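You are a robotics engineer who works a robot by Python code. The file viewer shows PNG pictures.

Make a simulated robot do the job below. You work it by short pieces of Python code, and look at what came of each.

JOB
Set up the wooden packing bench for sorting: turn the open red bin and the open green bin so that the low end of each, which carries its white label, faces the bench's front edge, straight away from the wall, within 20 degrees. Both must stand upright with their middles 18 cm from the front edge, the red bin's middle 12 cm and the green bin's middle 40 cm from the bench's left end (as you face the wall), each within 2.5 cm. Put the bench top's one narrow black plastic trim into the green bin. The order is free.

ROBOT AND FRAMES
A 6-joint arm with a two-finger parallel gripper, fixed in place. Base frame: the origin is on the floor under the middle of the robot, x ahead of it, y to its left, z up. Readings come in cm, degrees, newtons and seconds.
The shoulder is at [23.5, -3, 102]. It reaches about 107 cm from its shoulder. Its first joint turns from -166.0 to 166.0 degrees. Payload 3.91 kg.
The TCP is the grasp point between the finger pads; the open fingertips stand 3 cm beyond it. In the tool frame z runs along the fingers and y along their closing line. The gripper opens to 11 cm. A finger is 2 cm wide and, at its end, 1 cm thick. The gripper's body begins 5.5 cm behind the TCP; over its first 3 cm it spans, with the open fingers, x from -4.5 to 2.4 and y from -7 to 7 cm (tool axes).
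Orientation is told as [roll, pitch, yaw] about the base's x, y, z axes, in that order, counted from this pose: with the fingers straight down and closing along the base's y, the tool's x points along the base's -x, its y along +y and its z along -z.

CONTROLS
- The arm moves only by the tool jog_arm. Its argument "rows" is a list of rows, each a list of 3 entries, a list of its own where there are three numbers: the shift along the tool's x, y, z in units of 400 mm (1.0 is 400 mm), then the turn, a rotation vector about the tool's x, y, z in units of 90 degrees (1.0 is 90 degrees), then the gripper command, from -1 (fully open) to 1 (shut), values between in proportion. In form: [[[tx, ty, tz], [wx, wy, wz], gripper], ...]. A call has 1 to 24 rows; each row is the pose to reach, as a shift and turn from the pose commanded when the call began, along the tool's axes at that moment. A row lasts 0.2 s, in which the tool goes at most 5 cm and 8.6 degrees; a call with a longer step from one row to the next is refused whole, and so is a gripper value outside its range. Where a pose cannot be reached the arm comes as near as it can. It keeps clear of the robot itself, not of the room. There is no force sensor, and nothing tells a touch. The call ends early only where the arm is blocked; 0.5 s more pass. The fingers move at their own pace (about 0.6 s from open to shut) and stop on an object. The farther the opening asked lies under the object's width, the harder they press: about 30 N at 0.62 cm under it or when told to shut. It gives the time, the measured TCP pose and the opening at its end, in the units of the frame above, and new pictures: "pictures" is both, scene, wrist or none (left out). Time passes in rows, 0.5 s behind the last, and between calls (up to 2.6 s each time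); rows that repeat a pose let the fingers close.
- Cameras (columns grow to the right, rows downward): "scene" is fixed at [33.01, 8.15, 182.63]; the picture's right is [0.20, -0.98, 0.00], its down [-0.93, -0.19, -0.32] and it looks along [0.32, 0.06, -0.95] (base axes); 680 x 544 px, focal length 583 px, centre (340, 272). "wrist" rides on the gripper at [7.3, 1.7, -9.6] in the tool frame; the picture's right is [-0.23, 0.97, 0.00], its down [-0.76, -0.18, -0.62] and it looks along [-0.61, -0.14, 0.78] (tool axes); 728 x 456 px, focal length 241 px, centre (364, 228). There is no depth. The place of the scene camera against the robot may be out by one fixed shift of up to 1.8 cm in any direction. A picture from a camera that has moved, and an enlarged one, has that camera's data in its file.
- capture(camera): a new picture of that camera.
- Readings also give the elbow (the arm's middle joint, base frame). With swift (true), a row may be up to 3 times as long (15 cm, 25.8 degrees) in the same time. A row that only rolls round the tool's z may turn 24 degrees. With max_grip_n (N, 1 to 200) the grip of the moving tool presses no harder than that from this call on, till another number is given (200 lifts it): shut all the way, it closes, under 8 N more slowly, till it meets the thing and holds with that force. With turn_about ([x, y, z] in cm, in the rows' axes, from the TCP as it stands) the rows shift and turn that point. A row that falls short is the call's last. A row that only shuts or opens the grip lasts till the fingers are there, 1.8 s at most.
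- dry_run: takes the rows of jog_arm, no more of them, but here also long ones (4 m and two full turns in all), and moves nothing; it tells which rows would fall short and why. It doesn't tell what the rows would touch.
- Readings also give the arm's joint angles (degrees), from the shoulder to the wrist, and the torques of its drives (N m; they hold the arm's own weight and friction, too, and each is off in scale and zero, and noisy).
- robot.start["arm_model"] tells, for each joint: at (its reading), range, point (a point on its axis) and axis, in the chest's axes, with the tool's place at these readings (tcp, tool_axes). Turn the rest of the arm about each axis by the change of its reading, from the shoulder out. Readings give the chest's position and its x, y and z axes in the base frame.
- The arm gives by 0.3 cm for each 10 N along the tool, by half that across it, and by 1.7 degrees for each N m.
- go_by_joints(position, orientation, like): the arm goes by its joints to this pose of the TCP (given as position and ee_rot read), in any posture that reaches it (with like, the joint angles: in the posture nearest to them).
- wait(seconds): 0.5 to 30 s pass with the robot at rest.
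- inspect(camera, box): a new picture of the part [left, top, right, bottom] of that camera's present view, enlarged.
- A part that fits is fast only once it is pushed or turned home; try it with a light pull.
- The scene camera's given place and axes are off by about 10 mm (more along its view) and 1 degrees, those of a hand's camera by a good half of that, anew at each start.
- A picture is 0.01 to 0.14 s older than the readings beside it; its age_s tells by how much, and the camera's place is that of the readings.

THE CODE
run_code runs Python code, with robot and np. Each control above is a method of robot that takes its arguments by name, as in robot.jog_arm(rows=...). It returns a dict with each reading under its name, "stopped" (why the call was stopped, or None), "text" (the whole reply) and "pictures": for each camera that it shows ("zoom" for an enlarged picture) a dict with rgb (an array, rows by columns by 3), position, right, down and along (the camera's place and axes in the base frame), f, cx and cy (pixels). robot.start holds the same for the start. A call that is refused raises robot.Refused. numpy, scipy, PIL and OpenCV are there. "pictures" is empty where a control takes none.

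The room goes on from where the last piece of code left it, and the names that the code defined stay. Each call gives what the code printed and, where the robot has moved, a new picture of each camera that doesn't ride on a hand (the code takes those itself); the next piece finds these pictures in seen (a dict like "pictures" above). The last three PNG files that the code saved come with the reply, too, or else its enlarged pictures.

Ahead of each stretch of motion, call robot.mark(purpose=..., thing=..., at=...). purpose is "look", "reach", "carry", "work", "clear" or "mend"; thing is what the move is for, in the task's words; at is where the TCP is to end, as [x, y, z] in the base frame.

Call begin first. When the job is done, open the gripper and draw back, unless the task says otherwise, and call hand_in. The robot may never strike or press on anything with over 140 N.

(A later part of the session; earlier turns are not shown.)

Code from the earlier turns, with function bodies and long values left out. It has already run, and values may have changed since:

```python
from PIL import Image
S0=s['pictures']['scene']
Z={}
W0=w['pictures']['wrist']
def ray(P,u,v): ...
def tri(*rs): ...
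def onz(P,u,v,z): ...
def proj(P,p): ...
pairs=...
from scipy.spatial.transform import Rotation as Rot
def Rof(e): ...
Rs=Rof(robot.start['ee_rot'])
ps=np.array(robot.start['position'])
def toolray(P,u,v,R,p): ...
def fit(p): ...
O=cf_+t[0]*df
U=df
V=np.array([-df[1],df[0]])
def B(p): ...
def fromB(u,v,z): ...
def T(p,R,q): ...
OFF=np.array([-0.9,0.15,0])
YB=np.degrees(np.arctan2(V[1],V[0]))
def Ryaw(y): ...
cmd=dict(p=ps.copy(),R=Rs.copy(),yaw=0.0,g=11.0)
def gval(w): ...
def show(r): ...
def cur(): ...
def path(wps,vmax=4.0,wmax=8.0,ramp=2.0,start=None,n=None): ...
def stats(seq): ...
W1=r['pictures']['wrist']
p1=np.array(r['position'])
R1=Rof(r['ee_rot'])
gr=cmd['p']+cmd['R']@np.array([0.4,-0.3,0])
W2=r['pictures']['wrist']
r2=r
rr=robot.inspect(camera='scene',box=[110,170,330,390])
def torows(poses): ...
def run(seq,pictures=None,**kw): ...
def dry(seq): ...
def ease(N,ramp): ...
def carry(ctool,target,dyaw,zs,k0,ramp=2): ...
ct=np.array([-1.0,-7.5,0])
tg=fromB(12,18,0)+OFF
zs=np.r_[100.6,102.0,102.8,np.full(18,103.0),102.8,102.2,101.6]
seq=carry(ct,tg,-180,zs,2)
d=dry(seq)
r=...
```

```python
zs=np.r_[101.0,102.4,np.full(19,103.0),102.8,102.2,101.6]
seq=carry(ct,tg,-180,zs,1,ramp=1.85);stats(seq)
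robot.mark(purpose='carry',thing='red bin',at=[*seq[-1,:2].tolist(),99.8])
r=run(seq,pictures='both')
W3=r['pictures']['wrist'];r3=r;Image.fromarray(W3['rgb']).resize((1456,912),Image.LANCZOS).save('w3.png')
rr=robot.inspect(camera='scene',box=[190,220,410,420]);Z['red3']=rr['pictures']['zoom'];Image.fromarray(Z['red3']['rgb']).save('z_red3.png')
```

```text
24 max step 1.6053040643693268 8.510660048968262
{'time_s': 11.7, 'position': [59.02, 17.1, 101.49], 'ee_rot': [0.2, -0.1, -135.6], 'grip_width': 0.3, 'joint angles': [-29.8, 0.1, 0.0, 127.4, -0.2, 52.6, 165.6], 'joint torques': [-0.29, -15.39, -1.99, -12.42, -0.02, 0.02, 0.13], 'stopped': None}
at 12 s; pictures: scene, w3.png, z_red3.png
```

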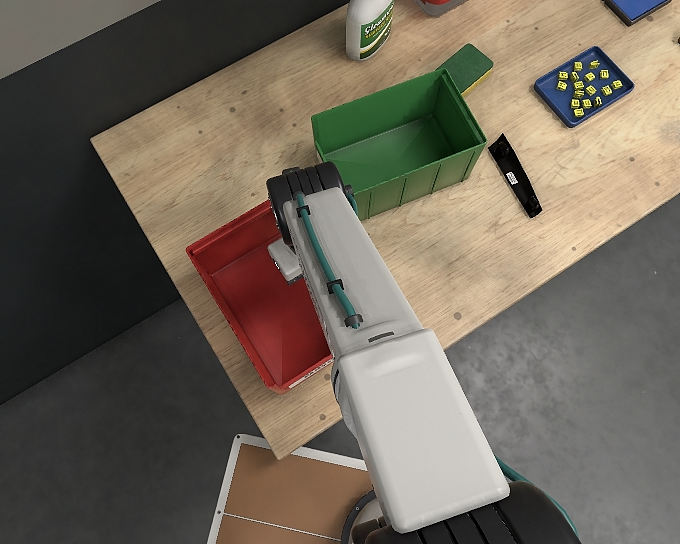

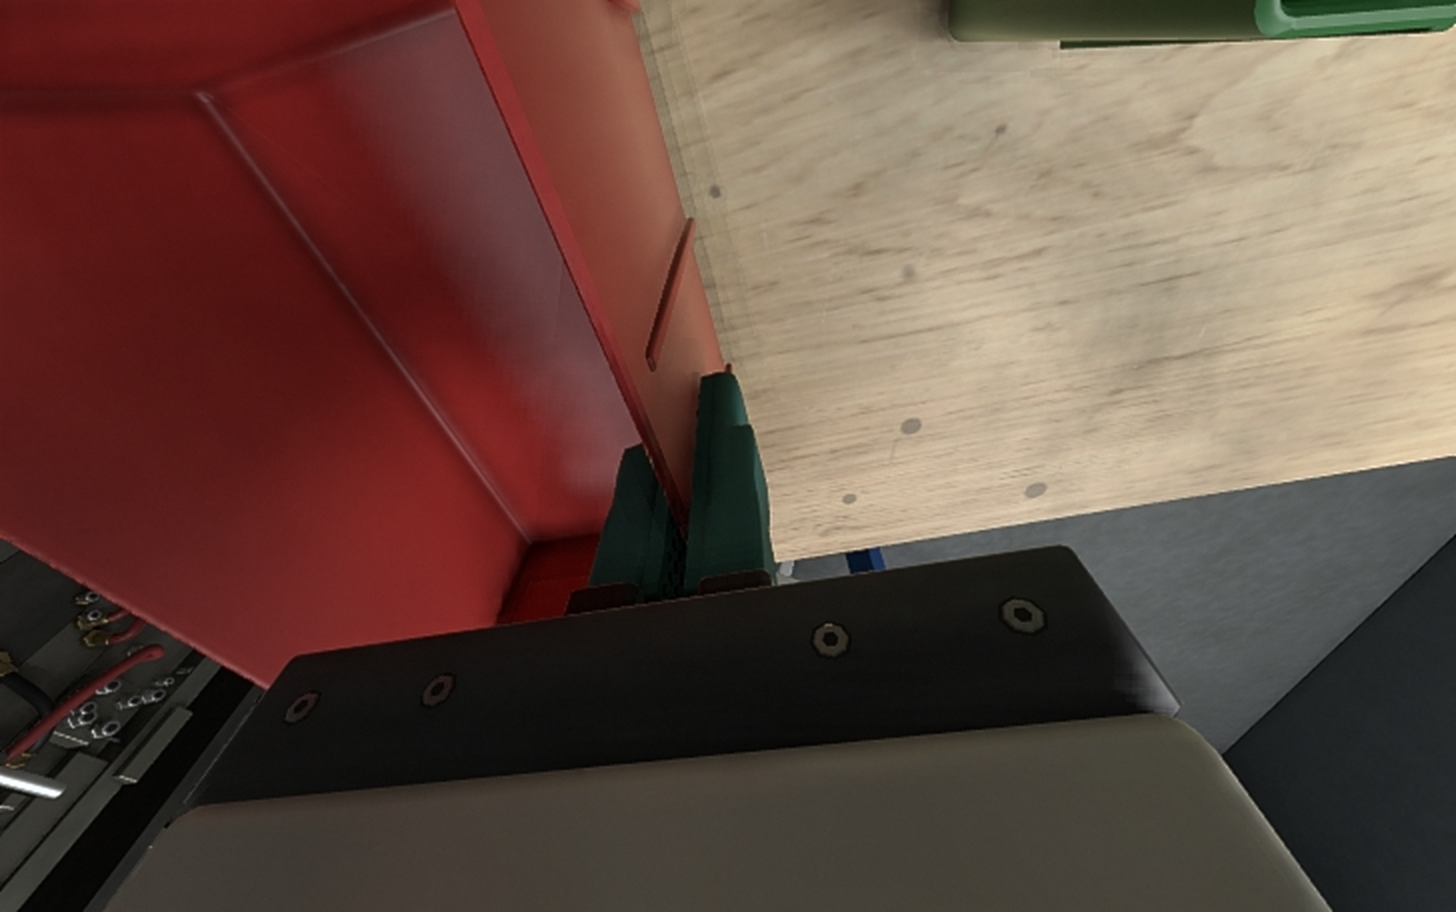

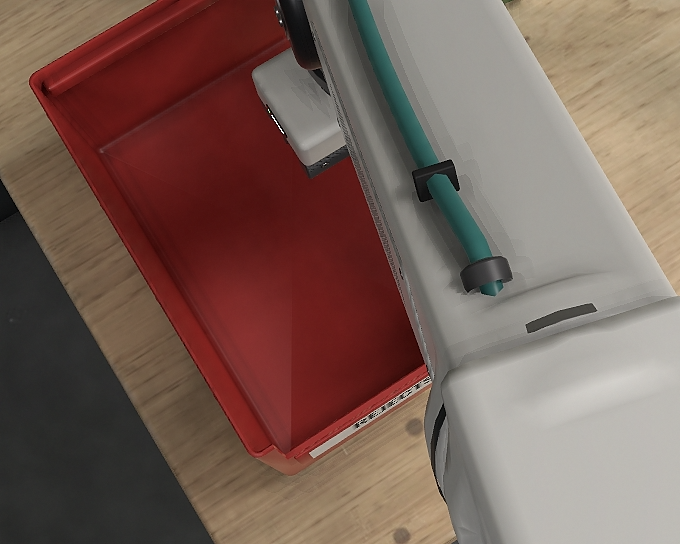

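```python
for zz in (102.8,103.3):
    print([B(onz(Z['red3'],*p,zz)) for p in [(28,78),(251,456)]])
kn=[((715,191),(627,528)),((911,426),(793,612)),((849,499),(789,685)),((1035,490),(915,632))]
for a,b in kn: print(tri(ray(W3,a[0]/2,a[1]/2),ray(S0,b[0]/2,b[1]/2)))
for a,b in [((715,191),(412,375)),((911,426),(204,365)),((849,499),(205,282))]: print(tri(ray(W3,a[0]/2,a[1]/2),ray(Z['wa'],*b)))
```

```text
[array([ 4.95, 31.79]), array([4.71, 7.87])]
[array([ 4.96, 31.55]), array([4.73, 7.78])]
(array([62.98, 19.32, 93.98]), [0.78, 0.78])
(array([58.94,  4.93, 90.93]), [1.17, 1.17])
(array([53.12,  4.27, 90.88]), [1.07, 1.07])
(array([59.24, -5.27, 90.24]), [1.23, 1.23])
(array([62.64, 19.23, 89.57]), [0.8, 0.8])
(array([58.32,  4.32, 89.55]), [0.79, 0.79])
(array([52.43,  3.71, 89.63]), [0.85, 0.85])
at 12 s; pictures: none, as the robot has not moved
```

```python
from scipy.optimize import least_squares
import cv2
def blob(P,u,v,r):
    g=cv2.GaussianBlur(P['rgb'].astype(float).mean(2),(0,0),0.6)
    for _ in range(3):
        u0,v0=int(round(u)),int(round(v));a=g[max(v0-r,0):v0+r+1,max(u0-r,0):u0+r+1]
        w=np.clip((np.median(a)-a)-0.4*(np.median(a)-a.min()),0,None);yy,xx=np.indices(a.shape)
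        u=max(u0-r,0)+(w*xx).sum()/w.sum();v=max(v0-r,0)+(w*yy).sum()/w.sum()
    return u+.5,v+.5
obs=[] # name, picture, kind, tool R, px
def add(n,P,kind,px,R=None,r=0):
    if r: px=blob(P,px[0],px[1],r)
    obs.append((n,P,kind,R,np.array(px,float)))
R3=Rof(r3['ee_rot']);R2=Rof(r2['ee_rot'])
for i,(a,b) in enumerate(pairs):
    add(f'k{i}',Z['wa'],'w',a,Rs,r=14 if i<4 else 7);add(f'k{i}',S0,'s',(b[0]/2,b[1]/2),r=5 if i<4 else 3)
add('k7',S0,'s',(915/2,632/2),r=6)
for n,a in [('k4',(715,191)),('k3',(911,426)),('k2',(849,499)),('k7',(1035,490))]: add(n,W3,'w',(a[0]/2,a[1]/2),R3,r=7)
add('label',Z['wb'],'w',(132,294),Rs);add('label',Z['trim'],'s',(326,298))
add('rtc',W1,'w',(19/2,66/2),R1);add('rtc',Z['wa'],'w',(696,249),Rs);add('rtc',Z['red'],'s',(535,347))
add('gtn',W1,'w',(30/2,494/2),R1);add('gtn',Z['wb'],'w',(622,215),Rs);add('gtn',Z['green'],'s',(191,417));add('gtn',W3,'w',(1266/2,30/2),R3)
add('gtf',W1,'w',(250/2,668/2),R1);add('gtf',Z['wb'],'w',(692,323),Rs);add('gtf',Z['green'],'s',(87,191))
def corr(P,kind,R,x):
    Q=dict(P)
    if kind=='s': dp=x[0:3];dR=Rot.from_rotvec(np.radians(x[3:6])).as_matrix()
    else: dp=R@x[6:9];dR=Rot.from_rotvec(R@np.radians(x[9:12])).as_matrix()
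    Q['position']=np.array(P['position'])+dp
    for k in('right','down','along'):Q[k]=dR@np.array(P[k])
    return Q
p3=np.array(r3['position'])
def solve():
    names=sorted({o[0] for o in obs})
    init={n:tri(*[ray(o[1],*o[4]) for o in obs if o[0]==n])[0] for n in names}
    def res(x):
        pts={n:x[13+3*i:16+3*i] for i,n in enumerate(names)};o_=[]
        for n,P,kind,R,px in obs:
            sig=(0.0015 if kind=='s' else 0.004)*(1 if n[0]=='k' else 2)
            o_+=list((proj(corr(P,kind,R,x),pts[n])-px)/P['f']/sig)
        for n in names:
            if n[0]=='k':o_.append((pts[n][2]-x[12])/0.03)
        o_+=list(x[0:3]/1.2)+list(x[3:6]/0.8)+list(x[6:9]/0.45)+list(x[9:12]/0.5)
        # finger symmetry (front tips at x about 0.9)
        for P,R,p,a,b,wd in [(W1,R1,p1,(595/2,402/2),(800/2,355/2),6.0),(W0,Rs,ps,(258,208),(446,168),11.0)]:
            ys=[]
            for px in (a,b):
                o,d=toolray(corr(P,'w',R,x),*px,R,p);ys.append(o+d*(2.7-o[2])/d[2])
            o_.append((ys[0][1]+ys[1][1])/2/0.15);o_.append(((ys[0][0]+ys[1][0])/2-0.9)/0.3)
        # gripper body corners in the scene camera
        Q=corr(Z['g'],'s',None,x)
        o_+=list((proj(Q,T(ps,Rs,(0,5,-6)))-np.array([263.5,295]))/15)
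        return np.array(o_)
    x0=np.r_[np.zeros(12),89,np.concatenate([init[n] for n in names])]
    s=least_squares(res,x0,loss='soft_l1')
    C=np.linalg.inv(s.jac.T@s.jac)
    print('scene',s.x[:6],'wrist',s.x[6:12],'z',s.x[12],'+-',np.sqrt(C[12,12]),'cost',s.cost)
    print(s.fun)
    return s.x,{n:s.x[13+3*i:16+3*i] for i,n in enumerate(names)}
X,PT=solve();print(PT)
```

```text
scene [-0.08 -0.54 -0.87  0.47  0.69  0.72] wrist [ 0.37  0.64 -0.31 -0.24 -0.11 -0.14] z 90.15965737824915 +- 0.3699655876387828 cost 5.262648891124391
[-0.09 -0.17 -0.01 -0.2  -0.09 -0.13 -0.03 -0.15  0.03 -0.36 -0.19 -0.21
 -0.03 -0.29 -0.09 -0.08 -0.16 -0.06  0.06  0.1  -0.03  0.08 -0.06  0.07
 -0.    0.11 -0.04  0.09 -0.14 -0.09 -0.08 -0.08  0.14 -0.02  0.33  0.1
  0.08  0.2  -0.04  0.04 -0.03  0.01  0.01 -0.02  0.02  0.41 -0.17  0.45
 -0.11  0.03  0.    0.3   0.18  0.07 -0.09 -0.06  0.33  0.13  0.04  0.96
  0.35  0.66  0.01  0.01 -0.03  0.01  0.04  0.   -0.   -0.04 -0.07 -0.45
 -0.73  0.59  0.86  0.9   0.83  1.41 -0.69 -0.48 -0.21 -0.28 -1.08 -0.18
  0.66  0.09  1.31 -0.08]
{'gtf': array([ 82.07,  23.39, 103.12]), 'gtn': array([ 70.23,  15.18, 102.93]), 'k0': array([45.11, 13.22, 90.16]), 'k1': array([47.23,  9.19, 90.16]), 'k2': array([52.67,  3.97, 90.16]), 'k3': array([58.57,  4.7 , 90.16]), 'k4': array([62.78, 19.45, 90.16]), 'k5': array([67.99, 25.23, 90.16]), 'k6': array([65.86, 28.54, 90.16]), 'k7': array([59.02, -5.17, 90.16]), 'label': array([ 85.18, -10.73,  90.59]), 'rtc': array([ 51.51,  18.35, 102.81])}
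at 12 s; pictures: none, as the robot has not moved
```

```python
def SC(P): return corr(P,'s',None,X)
def WC(P,R): return corr(P,'w',R,X)
zt=X[12];zr=zt+12.75
def benchframe():
    global O,U,V,YB
    fe=[onz(SC(Z['cf']),330,360,zt),onz(SC(Z['cf']),680,128,zt),onz(SC(Z['fe']),45,543,zt),onz(SC(Z['fe']),680,119,zt)]
    le=[onz(SC(Z['cf']),270,362,zt),onz(SC(Z['cf']),57,0,zt),onz(SC(Z['cb']),405,543,zt),onz(SC(Z['cb']),229,240,zt)]
    cf_,df=fit(fe);cl,dl=fit(le)
    t=np.linalg.solve(np.array([df,-dl]).T,cl-cf_);O=cf_+t[0]*df
    print(O,np.degrees(np.arctan2(df[1],df[0])),np.degrees(np.arctan2(dl[1],dl[0])))
    U=df;V=np.array([-df[1],df[0]]);YB=np.degrees(np.arctan2(V[1],V[0]))
benchframe()
print('red0',[B(onz(SC(Z['red']),*p,zr)) for p in [(115,160),(335,39),(536,347),(304,492)]])
print('green',[B(onz(SC(Z['green']),*p,zr)) for p in [(86,190),(470,52),(590,266),(190,418)]])
print('red2',[B(onz(SC(Z['red2']),*p,zr)) for p in [(345,36),(542,345)]],B(r2['position']))
for dz in (1.2,1.6): print('red3',[B(onz(SC(Z['red3']),*p,zr+dz)) for p in [(28,78),(251,456)]],B(r3['position']))
print('front edge by wrist',[B(onz(WC(W3,R3),*p,zt)) for p in [(780/2,561/2),(1455/2,456/2)]])
```

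```text
[31.4  17.77] -44.93757428206058 45.13678172784081
red0 [array([-0.9 , 37.93]), array([13.87, 37.71]), array([13.96, 14.62]), array([-0.99, 14.61])]
green [array([31.98, 40.2 ]), array([54.75, 35.91]), array([52.02, 21.36]), array([29.22, 25.61])]
red2 [array([14.48, 37.55]), array([14.3 , 14.53])] [-0.15 25.76]
red3 [array([ 5.02, 30.91]), array([4.81, 7.67])] [20.03 19.03]
red3 [array([ 5.04, 30.72]), array([4.83, 7.6 ])] [20.03 19.03]
front edge by wrist [array([19.67,  0.53]), array([58.79,  0.25])]
at 12 s; pictures: none, as the robot has not moved
```

```python
pl=cmd['p']+np.r_[-0.5*U-1.0*V,0];pl[2]=99.85
y=cmd['yaw']
seq=np.array([np.r_[cmd['p'][:2]*0.5+pl[:2]*0.5,101.3,y,0],np.r_[pl[:2],100.7,y,0],np.r_[pl[:2],100.15,y,0],np.r_[pl,y,0]])
robot.mark(purpose='carry',thing='red bin',at=pl.tolist())
r=run(seq)
up=np.r_[pl[:2],108.5]
robot.mark(purpose='clear',thing='red bin',at=up.tolist())
seq=np.vstack([np.r_[pl,y,4.5],path([np.r_[up,y,5]],vmax=3.5,ramp=1.5,start=np.r_[pl,y,4.5])]);stats(seq)
r=run(seq,pictures='wrist')
W4=r['pictures']['wrist'];r4=r;Image.fromarray(W4['rgb']).resize((1456,912),Image.LANCZOS).save('w4.png')
```

```text
{'time_s': 12.7, 'position': [57.86, 17.05, 99.83], 'ee_rot': [-1.0, 0.1, -135.5], 'grip_width': 0.3, 'joint angles': [-29.7, 0.1, 0.0, 129.9, 1.3, 50.1, 164.3], 'joint torques': [0.42, -13.24, -1.68, -10.59, -0.69, -0.1, 0.33], 'stopped': None}
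5 max step 3.1716666666666526 0.0
{'time_s': 15.2, 'position': [58.2, 16.72, 108.47], 'ee_rot': [-0.1, 0.2, -135.4], 'grip_width': 4.98, 'joint angles': [-29.6, -5.6, 0.0, 123.3, 0.2, 62.3, 165.0], 'joint torques': [0.82, -12.35, -1.71, -12.29, -0.24, 0.07, 0.12], 'stopped': None}
at 15 s; pictures: scene, w4.png
```

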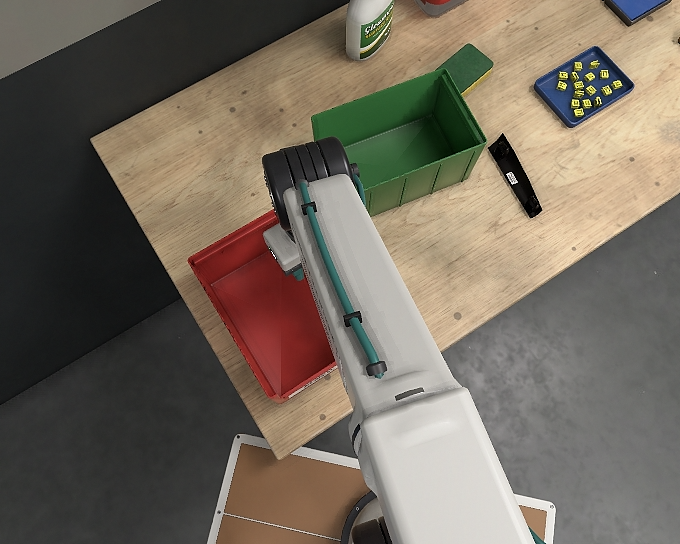

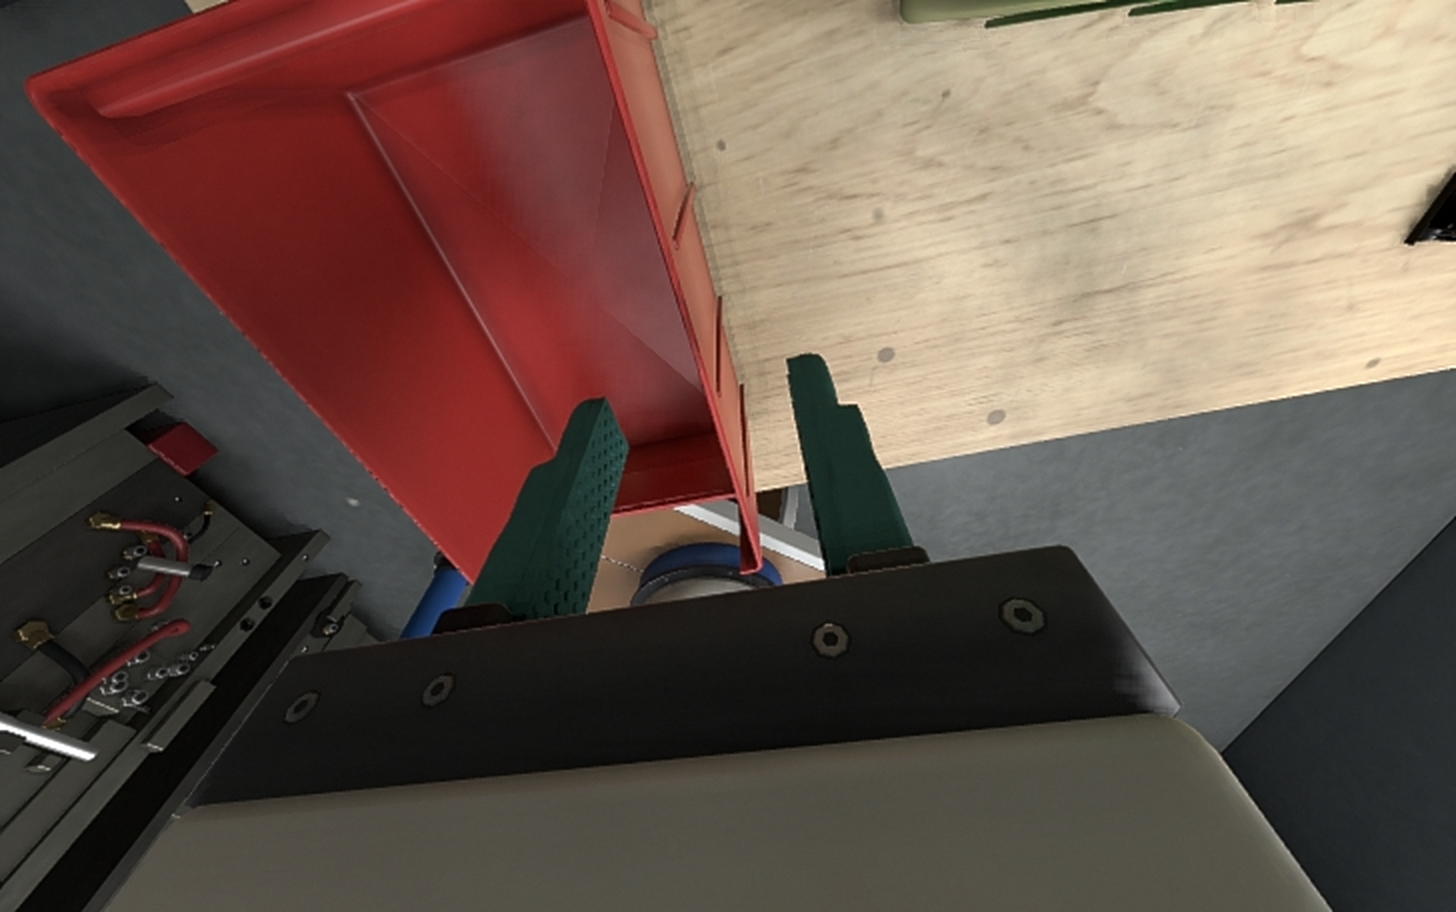

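```python
Sx=seen['scene']
print([B(onz(SC(Sx),*p,zr)) for p in [(188.5,259),(275,400)]])
R4=Rof(r4['ee_rot'])
print([B(onz(WC(W4,R4),p[0]/2,p[1]/2,zr)) for p in [(27,82),(757,572),(590,0)]])
a=onz(SC(Z['green']),190,418,zr);b=onz(SC(Z['green']),590,266,zr);e=(b-a)/np.linalg.norm(b-a)
nrm=np.array([-e[1],e[0],0]);gy=np.degrees(np.arctan2(e[1],e[0]))
gg=a+e*12.4+nrm*0.25;gg[2]=99.9
print(gg,gy)
pre=np.r_[gg[:2],108.5,gy,5]
seq=path([pre]);stats(seq)
d=dry(seq)
if 'every row' in d['text']:
    robot.mark(purpose='reach',thing='green bin',at=gg.tolist())
    r=run(seq,pictures='wrist')
    W5=r['pictures']['wrist'];r5=r;Image.fromarray(W5['rgb']).resize((1456,912),Image.LANCZOS).save('w5.png')
```

```text
[array([ 4.6 , 29.83]), array([4.79, 5.93])]
[array([ 4.79, 29.81]), array([18.77,  6.35]), array([19.16, 27.89])]
[77.4   5.19 99.9 ] -55.5003519124023
13 max step 2.065620473719944 7.281910451913575
every row is in reach
{'time_s': 18.1, 'position': [77.23, 5.15, 108.32], 'ee_rot': [-0.2, -0.2, -55.7], 'grip_width': 4.98, 'joint angles': [-8.7, 12.9, 0.0, 101.8, -0.2, 65.4, 64.4], 'joint torques': [0.47, -22.82, -1.63, -12.05, -0.35, -0.01, 0.23], 'stopped': None}
at 18 s; pictures: scene, w5.png
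```

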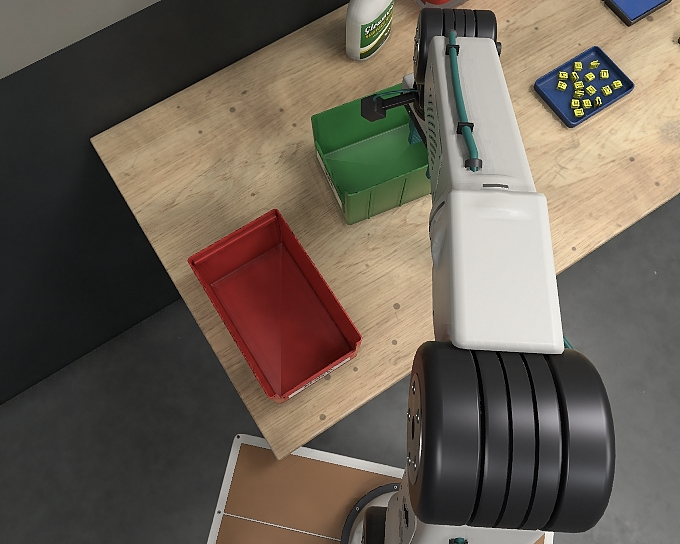

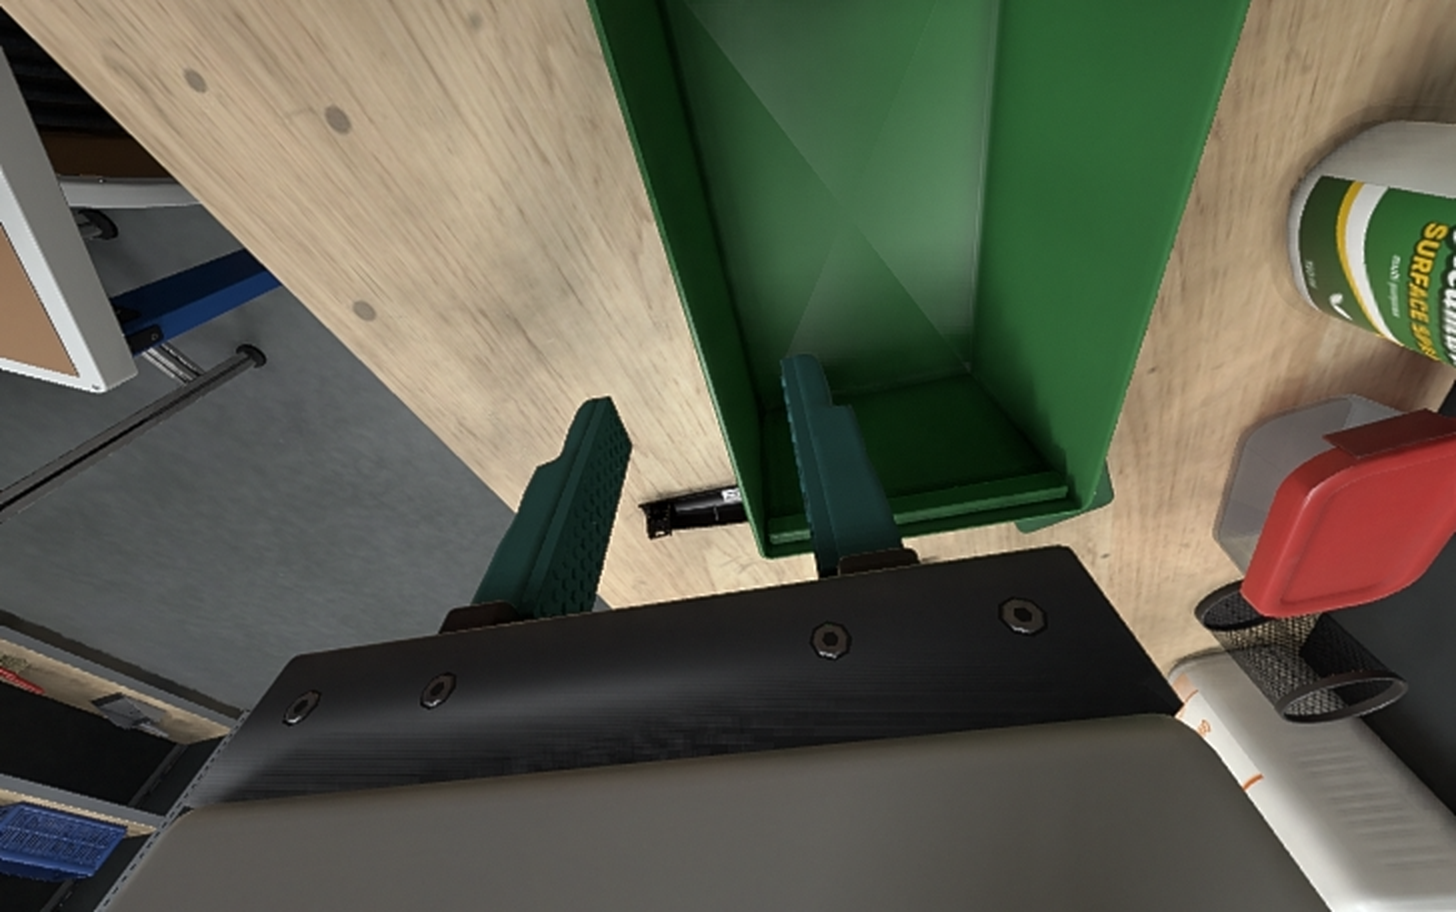

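```python
rr=robot.inspect(camera='scene',box=[170,200,390,410]);Z['red4']=rr['pictures']['zoom'];Image.fromarray(Z['red4']['rgb']).save('z_red4.png')
R5=Rof(r5['ee_rot']);p5=np.array(r5['position'])
for px in [(590,0),(662,235),(717,400),(763,556),(1085,510),(1248,0)]:
    q=onz(WC(W5,R5),px[0]/2,px[1]/2,zr);print(px,R5.T@(q-p5),B(q))
add('k2',W5,'w',(195/2,81/2),R5,r=10);add('k3',W5,'w',(338/2,120/2),R5,r=11);add('k7',W5,'w',(364/2,311/2),R5,r=9)
for n,a_ in [('k4',(721,146)),('k3',(886,355)),('k7',(996,417))]: add(n,W4,'w',(a_[0]/2,a_[1]/2),R4,r=7)
add('gtr',W5,'w',(763/2,556/2),R5);add('gtr',Z['green'],'s',(588,266))
X2,PT=solve();print(PT)
```

```text
(590, 0) [ 9.69 -0.15  5.38] [31.82 25.07]
(662, 235) [ 4.49 -0.09  5.4 ] [36.95 24.16]
(717, 400) [-1.43  0.14  5.41] [42.81 23.29]
(763, 556) [-10.55   0.22   5.45] [51.78 21.66]
(1085, 510) [-10.67  14.75   5.4 ] [54.61 35.91]
(1248, 0) [ 6.33 14.6   5.34] [37.89 38.94]
scene [-0.01 -0.47 -0.85  0.44  0.74  0.58] wrist [ 0.33  0.68 -0.34 -0.26  0.02  0.01] z 90.21475429216107 +- 0.3364415135166381 cost 7.907977231010919
[-0.21 -0.26 -0.11 -0.3  -0.2  -0.2  -0.12 -0.22 -0.16 -0.45 -0.17 -0.14
 -0.17 -0.36 -0.06  0.05 -0.1  -0.06  0.02  0.07  0.01  0.11 -0.02  0.08
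  0.04  0.12 -0.    0.09 -0.03 -0.15  0.1   0.71  0.31  0.81  0.54  0.85
  0.54  0.84 -0.1   0.11 -0.08  0.04 -0.09  0.21 -0.09 -0.02 -0.18  0.66
 -0.26  0.22 -0.12  0.27  0.25  0.09 -0.17 -0.11  0.33  0.18 -0.01  0.89
  0.31  0.71  0.38 -0.43  0.31 -0.16 -0.04 -0.12 -0.17 -1.15 -0.25 -0.53
 -0.44 -0.46 -0.04 -0.04  0.02 -0.08  0.03  0.02  0.    0.04  0.01 -0.
 -0.01 -0.09 -0.01 -0.39 -0.71  0.55  0.92  0.72  0.74  1.51 -0.74 -0.52
  0.04  0.02 -0.89 -0.22  0.86  0.05  1.3  -0.17]
{'gtf': array([ 82.12,  23.31, 103.06]), 'gtn': array([ 70.26,  15.09, 102.91]), 'gtr': array([ 83.57,  -3.91, 102.48]), 'k0': array([45.12, 13.22, 90.22]), 'k1': array([47.22,  9.19, 90.22]), 'k2': array([52.63,  3.94, 90.21]), 'k3': array([58.52,  4.64, 90.22]), 'k4': array([62.78, 19.39, 90.21]), 'k5': array([68.  , 25.14, 90.21]), 'k6': array([65.88, 28.46, 90.21]), 'k7': array([58.98, -5.23, 90.21]), 'label': array([ 85.13, -10.83,  90.57]), 'rtc': array([ 51.49,  18.32, 102.8 ])}
at 18 s; pictures: z_red4.png
```

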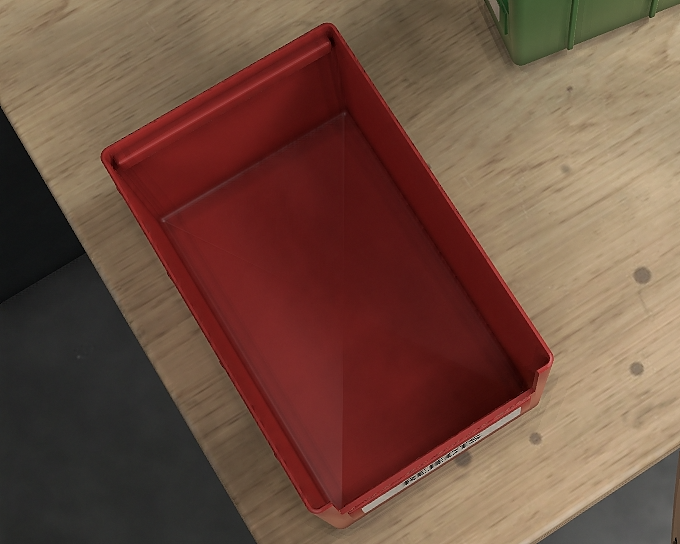

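```python
X=X2;zt=X[12];zr=zt+12.7;benchframe()
c=np.array([B(onz(SC(Z['red4']),*p,zr)) for p in [(100,153),(331,21),(554,359),(311,515)]]);print('red',c,c.mean(0))
gg=cmd['p'].copy();gg[2]=99.9;gy=cmd['yaw']
seq=path([np.r_[gg,gy,3.5]],vmax=3)
seq=np.vstack([seq,np.r_[gg,gy,0],np.r_[gg,gy,0]]);stats(seq)
r=run(seq,pictures='wrist')
W6=r['pictures']['wrist'];r6=r;Image.fromarray(W6['rgb']).resize((1456,912),Image.LANCZOS).save('w6.png')
rr=robot.inspect(camera='scene',box=[295,50,505,240]);Z['green2']=rr['pictures']['zoom'];Image.fromarray(Z['green2']['rgb']).save('z_green2.png')
```

```text
[31.42 17.79] -45.07925586340773 44.990581460635966
red [[ 4.46 29.91]
 [19.34 29.74]
 [19.14  6.48]
 [ 4.18  6.53]] [11.78 18.17]
7 max step 2.8666666666666316 0.0
{'time_s': 20.5, 'position': [77.35, 5.18, 99.83], 'ee_rot': [0.8, -0.1, -55.4], 'grip_width': 0.29, 'joint angles': [-8.5, 17.2, 0.0, 108.1, 0.3, 54.0, 63.8], 'joint torques': [0.71, -22.7, -1.34, -10.19, -0.03, 0.57, 0.07], 'stopped': None}
at 20 s; pictures: scene, w6.png, z_green2.png
```

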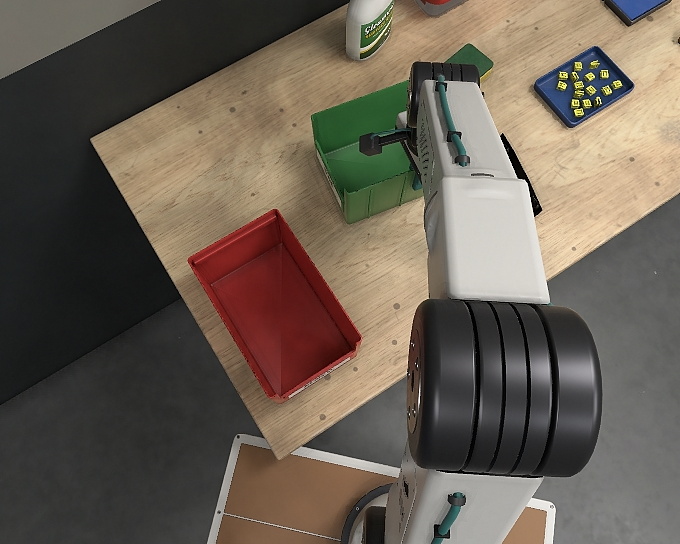

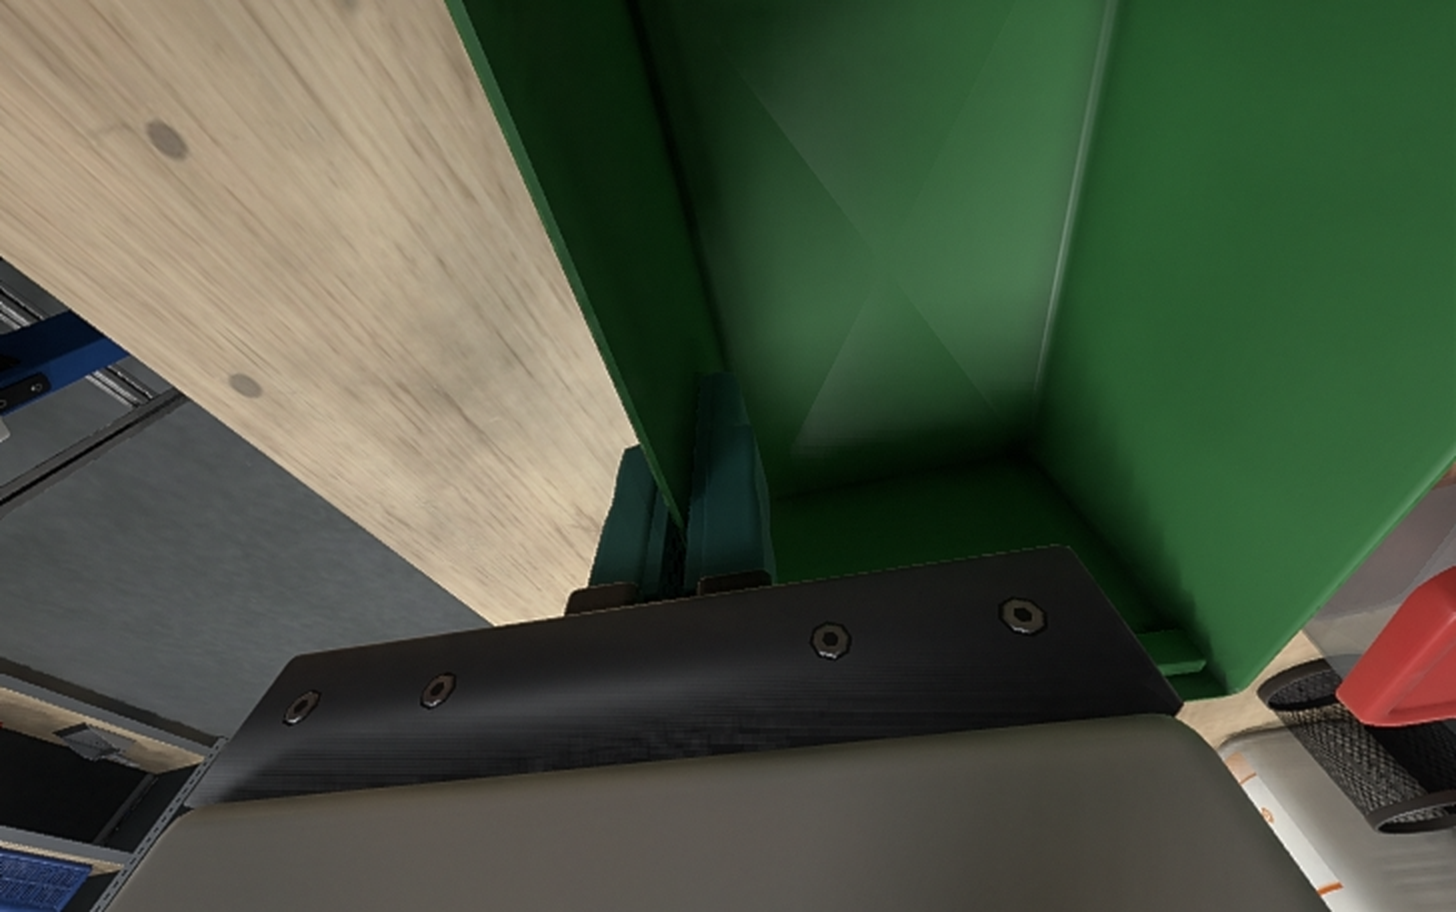

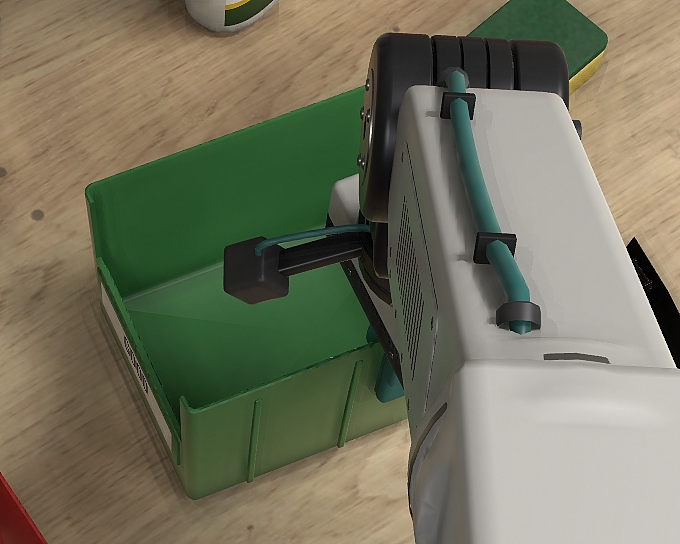

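```python
cg=np.array([onz(SC(Z['green']),*p,zr) for p in [(86,190),(470,52),(590,266),(190,418)]]).mean(0)
print('centre in tool',cmd['R'].T@(cg-cmd['p']),B(cg),'red tcp',B(pl))
ct=np.array([0.9,7.45,0]);tg=fromB(40,18,0)
zs=np.r_[101.0,102.4,np.full(12,103.0),102.6,101.8,101.0]
seq=carry(ct,tg,YB-cmd['yaw'],zs,1,ramp=2.5)
seq=np.vstack([seq,np.r_[seq[-1,:2],100.3,seq[-1,3:]],np.r_[seq[-1,:2],99.92,seq[-1,3:]]]);stats(seq)
d=dry(seq)
if 'every row' in d['text']:
    robot.mark(purpose='carry',thing='green bin',at=seq[-1,:3].tolist())
    r=run(seq,pictures='wrist')
    W7=r['pictures']['wrist'];r7=r;Image.fromarray(W7['rgb']).resize((1456,912),Image.LANCZOS).save('w7.png')
    rr=robot.inspect(camera='scene',box=[320,100,550,300]);Z['green3']=rr['pictures']['zoom'];Image.fromarray(Z['green3']['rgb']).save('z_green3.png')
```

```text
centre in tool [ 0.71  7.1  -3.01] [41.98 30.78] red tcp [19.34 18.2 ]
19 max step 1.4246776523242972 7.438599707332941
every row is in reach
{'time_s': 24.5, 'position': [78.42, -2.37, 100.01], 'ee_rot': [0.8, -0.1, 45.1], 'grip_width': 0.29, 'joint angles': [-0.3, 18.2, 0.0, 106.5, 0.8, 55.8, -45.1], 'joint torques': [0.25, -24.32, -1.92, -12.71, -0.64, 0.38, 0.38], 'stopped': None}
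at 25 s; pictures: scene, w7.png, z_green3.png
```

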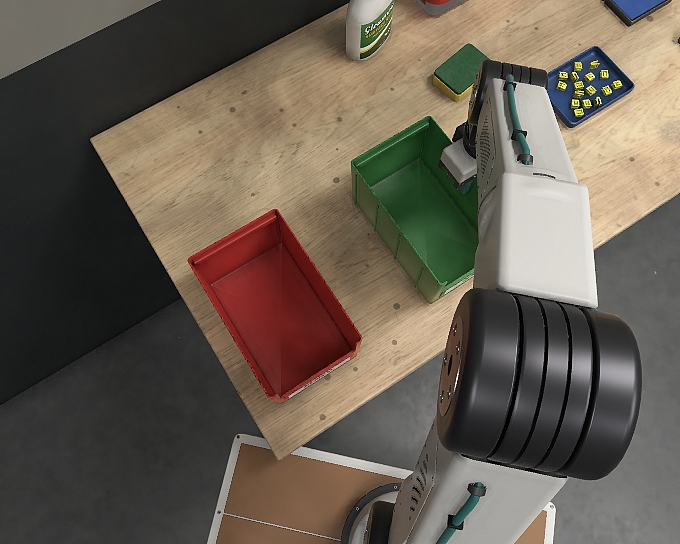

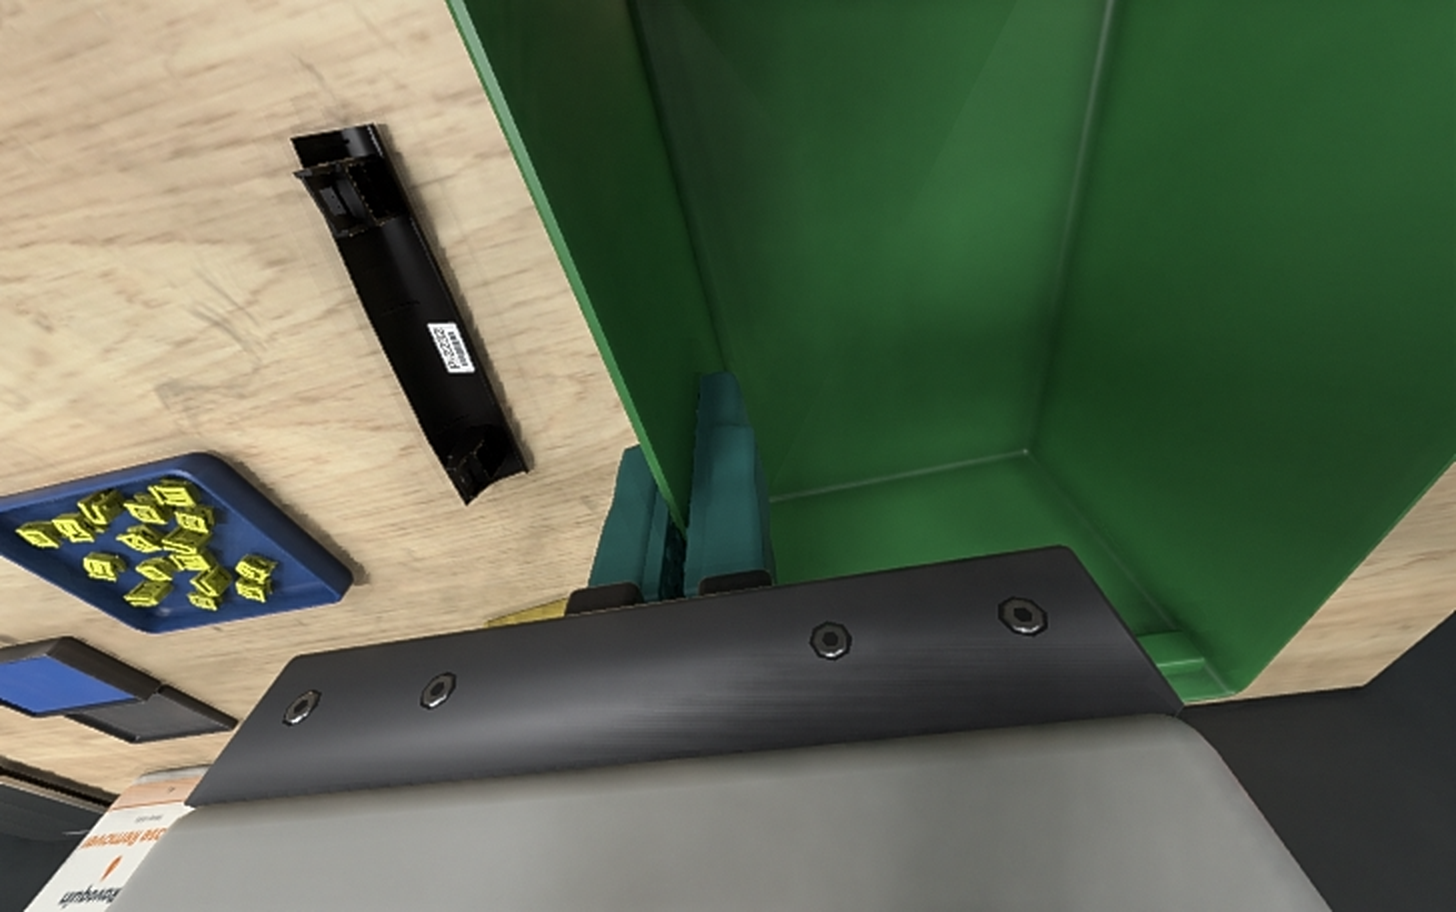

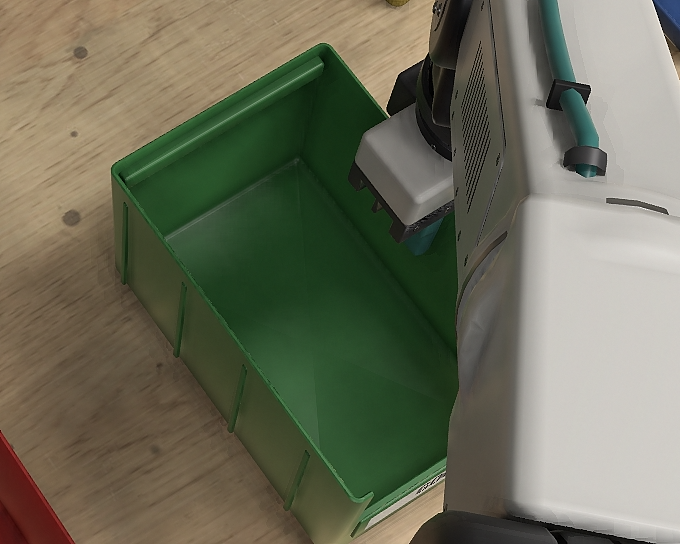

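```python
c=np.array([B(onz(SC(Z['green3']),*p,zr)) for p in [(110,168),(326,41),(355,504)]]);print('green',c,(c[1]+c[2])/2)
R7=Rof(r7['ee_rot']);p7=np.array(r7['position'])
rr=robot.inspect(camera='wrist',box=[110,50,310,265]);Z['tw']=rr['pictures']['zoom']
im=Z['tw']['rgb'];Image.fromarray((255*(im/255.)**0.55).astype(np.uint8)).resize((1456,912),Image.LANCZOS).save('z_tw.png')
im=Z['trim']['rgb'];Image.fromarray((255*(im/255.)**0.55).astype(np.uint8)).resize((1360,1088),Image.LANCZOS).save('z_ts.png')
for n,a,b in [('label',(451,348),(326,298)),('wideL',(528,471),(211,156)),('wideR',(467,504),(283,84)),('narR',(291,138),(470,451)),('narL',(375,124),(414,490))]:
    p,e=tri(ray(WC(W7,R7),a[0]/2,a[1]/2),ray(SC(Z['trim']),*b));print(n,p,e,B(p))
```

```text
green [[32.7  30.17]
 [47.55 30.21]
 [32.58  6.83]] [40.06 18.52]
label [ 84.33 -10.56  91.99] [0.0, 0.0] [57.44 17.45]
wideL [89.88 -5.95 91.06] [0.06, 0.06] [58.09 24.63]
wideR [92.91 -7.98 91.83] [0.02, 0.02] [61.67 25.34]
narR [ 79.66 -16.37  91.68] [0.14, 0.14] [58.25 10.04]
narL [ 78.65 -15.08  89.78] [0.11, 0.11] [56.62 10.24]
at 25 s; pictures: z_tw.png, z_ts.png
```

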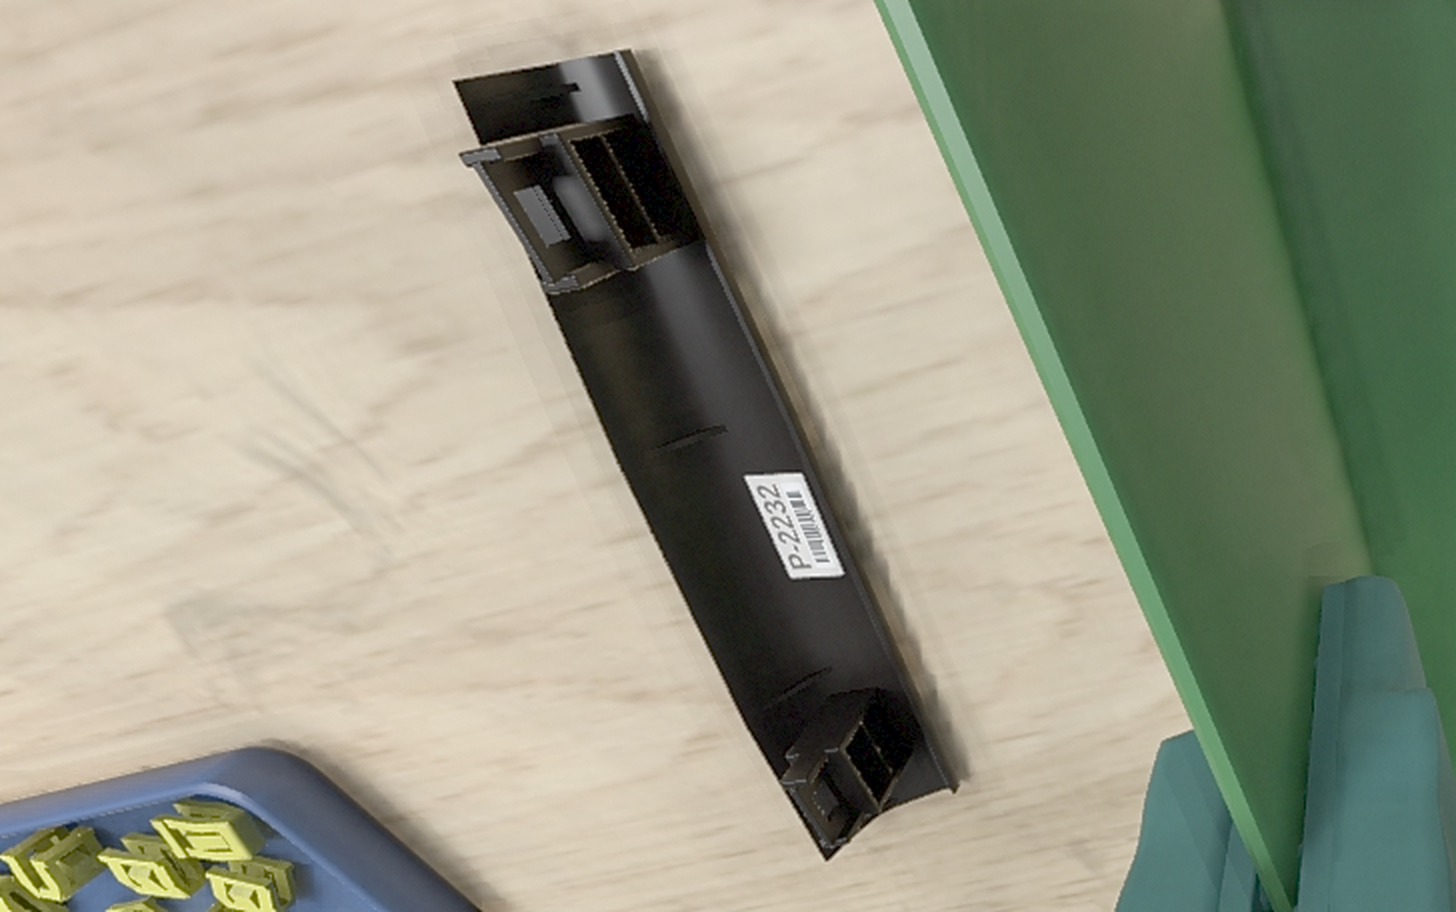

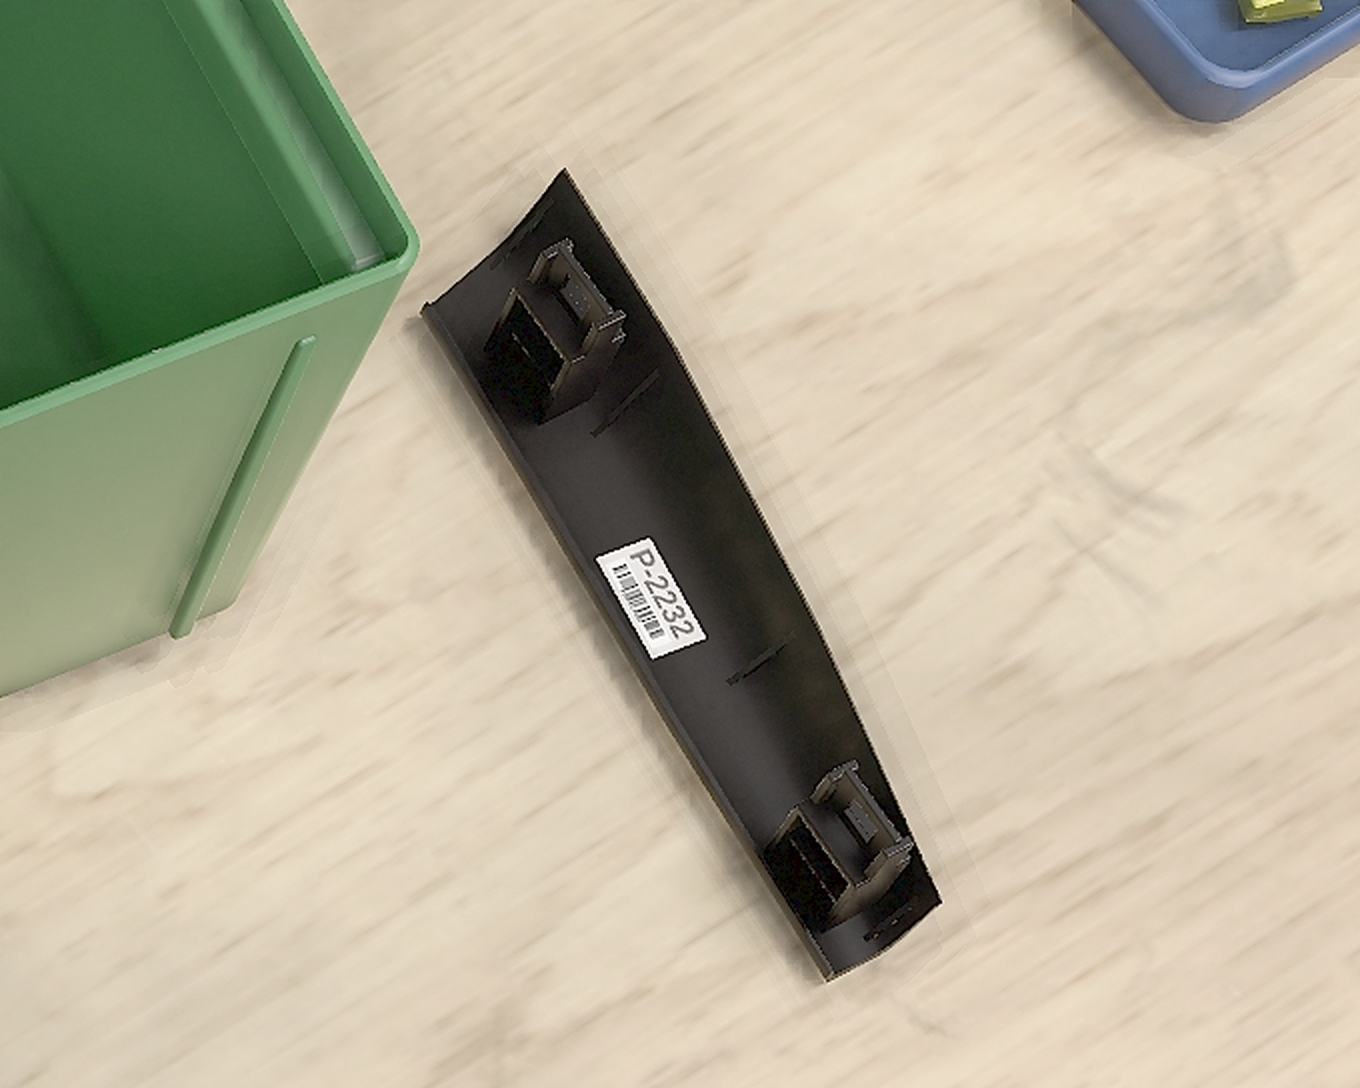

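```python
for zz in (90.8,91.3,91.8):
    print(zz,[B(onz(SC(Z['trim']),p[0]/2,p[1]/2,zz)) for p in [(421,313),(612,625),(828,980),(565,169),(772,535),(941,902)]])
p=cmd['p'].copy();y=cmd['yaw']
up=np.r_[p[:2],107.8]
robot.mark(purpose='clear',thing='green bin',at=up.tolist())
seq=np.vstack([np.r_[p,y,4.5],path([np.r_[up,y,4.5]],vmax=3.5,ramp=1.5,start=np.r_[p,y,4.5])]);stats(seq)
r=run(seq,pictures='wrist');W8=r['pictures']['wrist'];r8=r
tp=fromB(58.7,17.4,98.5);ty=YB-9
seq=path([np.r_[fromB(53,18.2,108),y-4,5.5],np.r_[fromB(58,17.5,104),ty,6.5],np.r_[tp,ty,6.5]],vmax=3.5);stats(seq)
print([np.r_[B(s),s[2:]] for s in seq])
robot.mark(purpose='reach',thing='black plastic trim',at=[tp[0],tp[1],93.5])
r=run(seq,pictures='wrist');W9=r['pictures']['wrist'];r9=r
Image.fromarray(W9['rgb']).resize((1456,912),Image.LANCZOS).save('w9.png')
Image.fromarray(W8['rgb']).resize((1456,912),Image.LANCZOS).save('w8.png')
```

```text
90.8 [array([58.15, 24.73]), array([57.11, 17.69]), array([55.97, 10.03]), array([62.27, 25.68]), array([60.7 , 17.53]), array([58.61, 10.11])]
91.3 [array([57.87, 24.56]), array([56.85, 17.56]), array([55.71,  9.94]), array([61.98, 25.51]), array([60.41, 17.4 ]), array([58.34, 10.02])]
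91.8 [array([57.6 , 24.39]), array([56.58, 17.43]), array([55.44,  9.85]), array([61.68, 25.33]), array([60.12, 17.27]), array([58.06,  9.93])]
5 max step 2.889333333333326 0.0
{'time_s': 26.6, 'position': [78.33, -2.36, 107.74], 'ee_rot': [0.2, -0.1, 45.0], 'grip_width': 4.5, 'joint angles': [-0.6, 13.8, 0.0, 101.4, 0.2, 65.0, -44.4], 'joint torques': [0.32, -22.09, -1.32, -11.81, -0.25, 0.01, 0.24], 'stopped': None}
8 max step 2.983584278400487 2.7223170140802893
[array([ 48.19,  18.81, 107.86,  44.45,   4.63]), array([ 50.41,  18.54, 107.98,  42.94,   5.02]), array([ 53.37,  18.15, 107.97,  40.6 ,   5.57]), array([ 55.98,  17.79, 106.66,  37.87,   6.12]), array([ 57.86,  17.52, 104.38,  35.98,   6.49]), array([ 58.5 ,  17.43, 101.48,  35.92,   6.5 ]), array([58.69, 17.4 , 99.25, 35.92,  6.5 ]), array([58.7 , 17.4 , 98.5 , 35.92,  6.5 ])]
{'time_s': 28.6, 'position': [85.04, -11.36, 98.48], 'ee_rot': [-0.1, 0.1, 35.7], 'grip_width': 6.47, 'joint angles': [7.6, 27.2, 0.0, 94.8, -0.2, 58.0, -43.3], 'joint torques': [0.53, -29.23, -1.63, -11.34, -0.32, 0.01, 0.13], 'stopped': None}
at 29 s; pictures: scene, w9.png, w8.png
```

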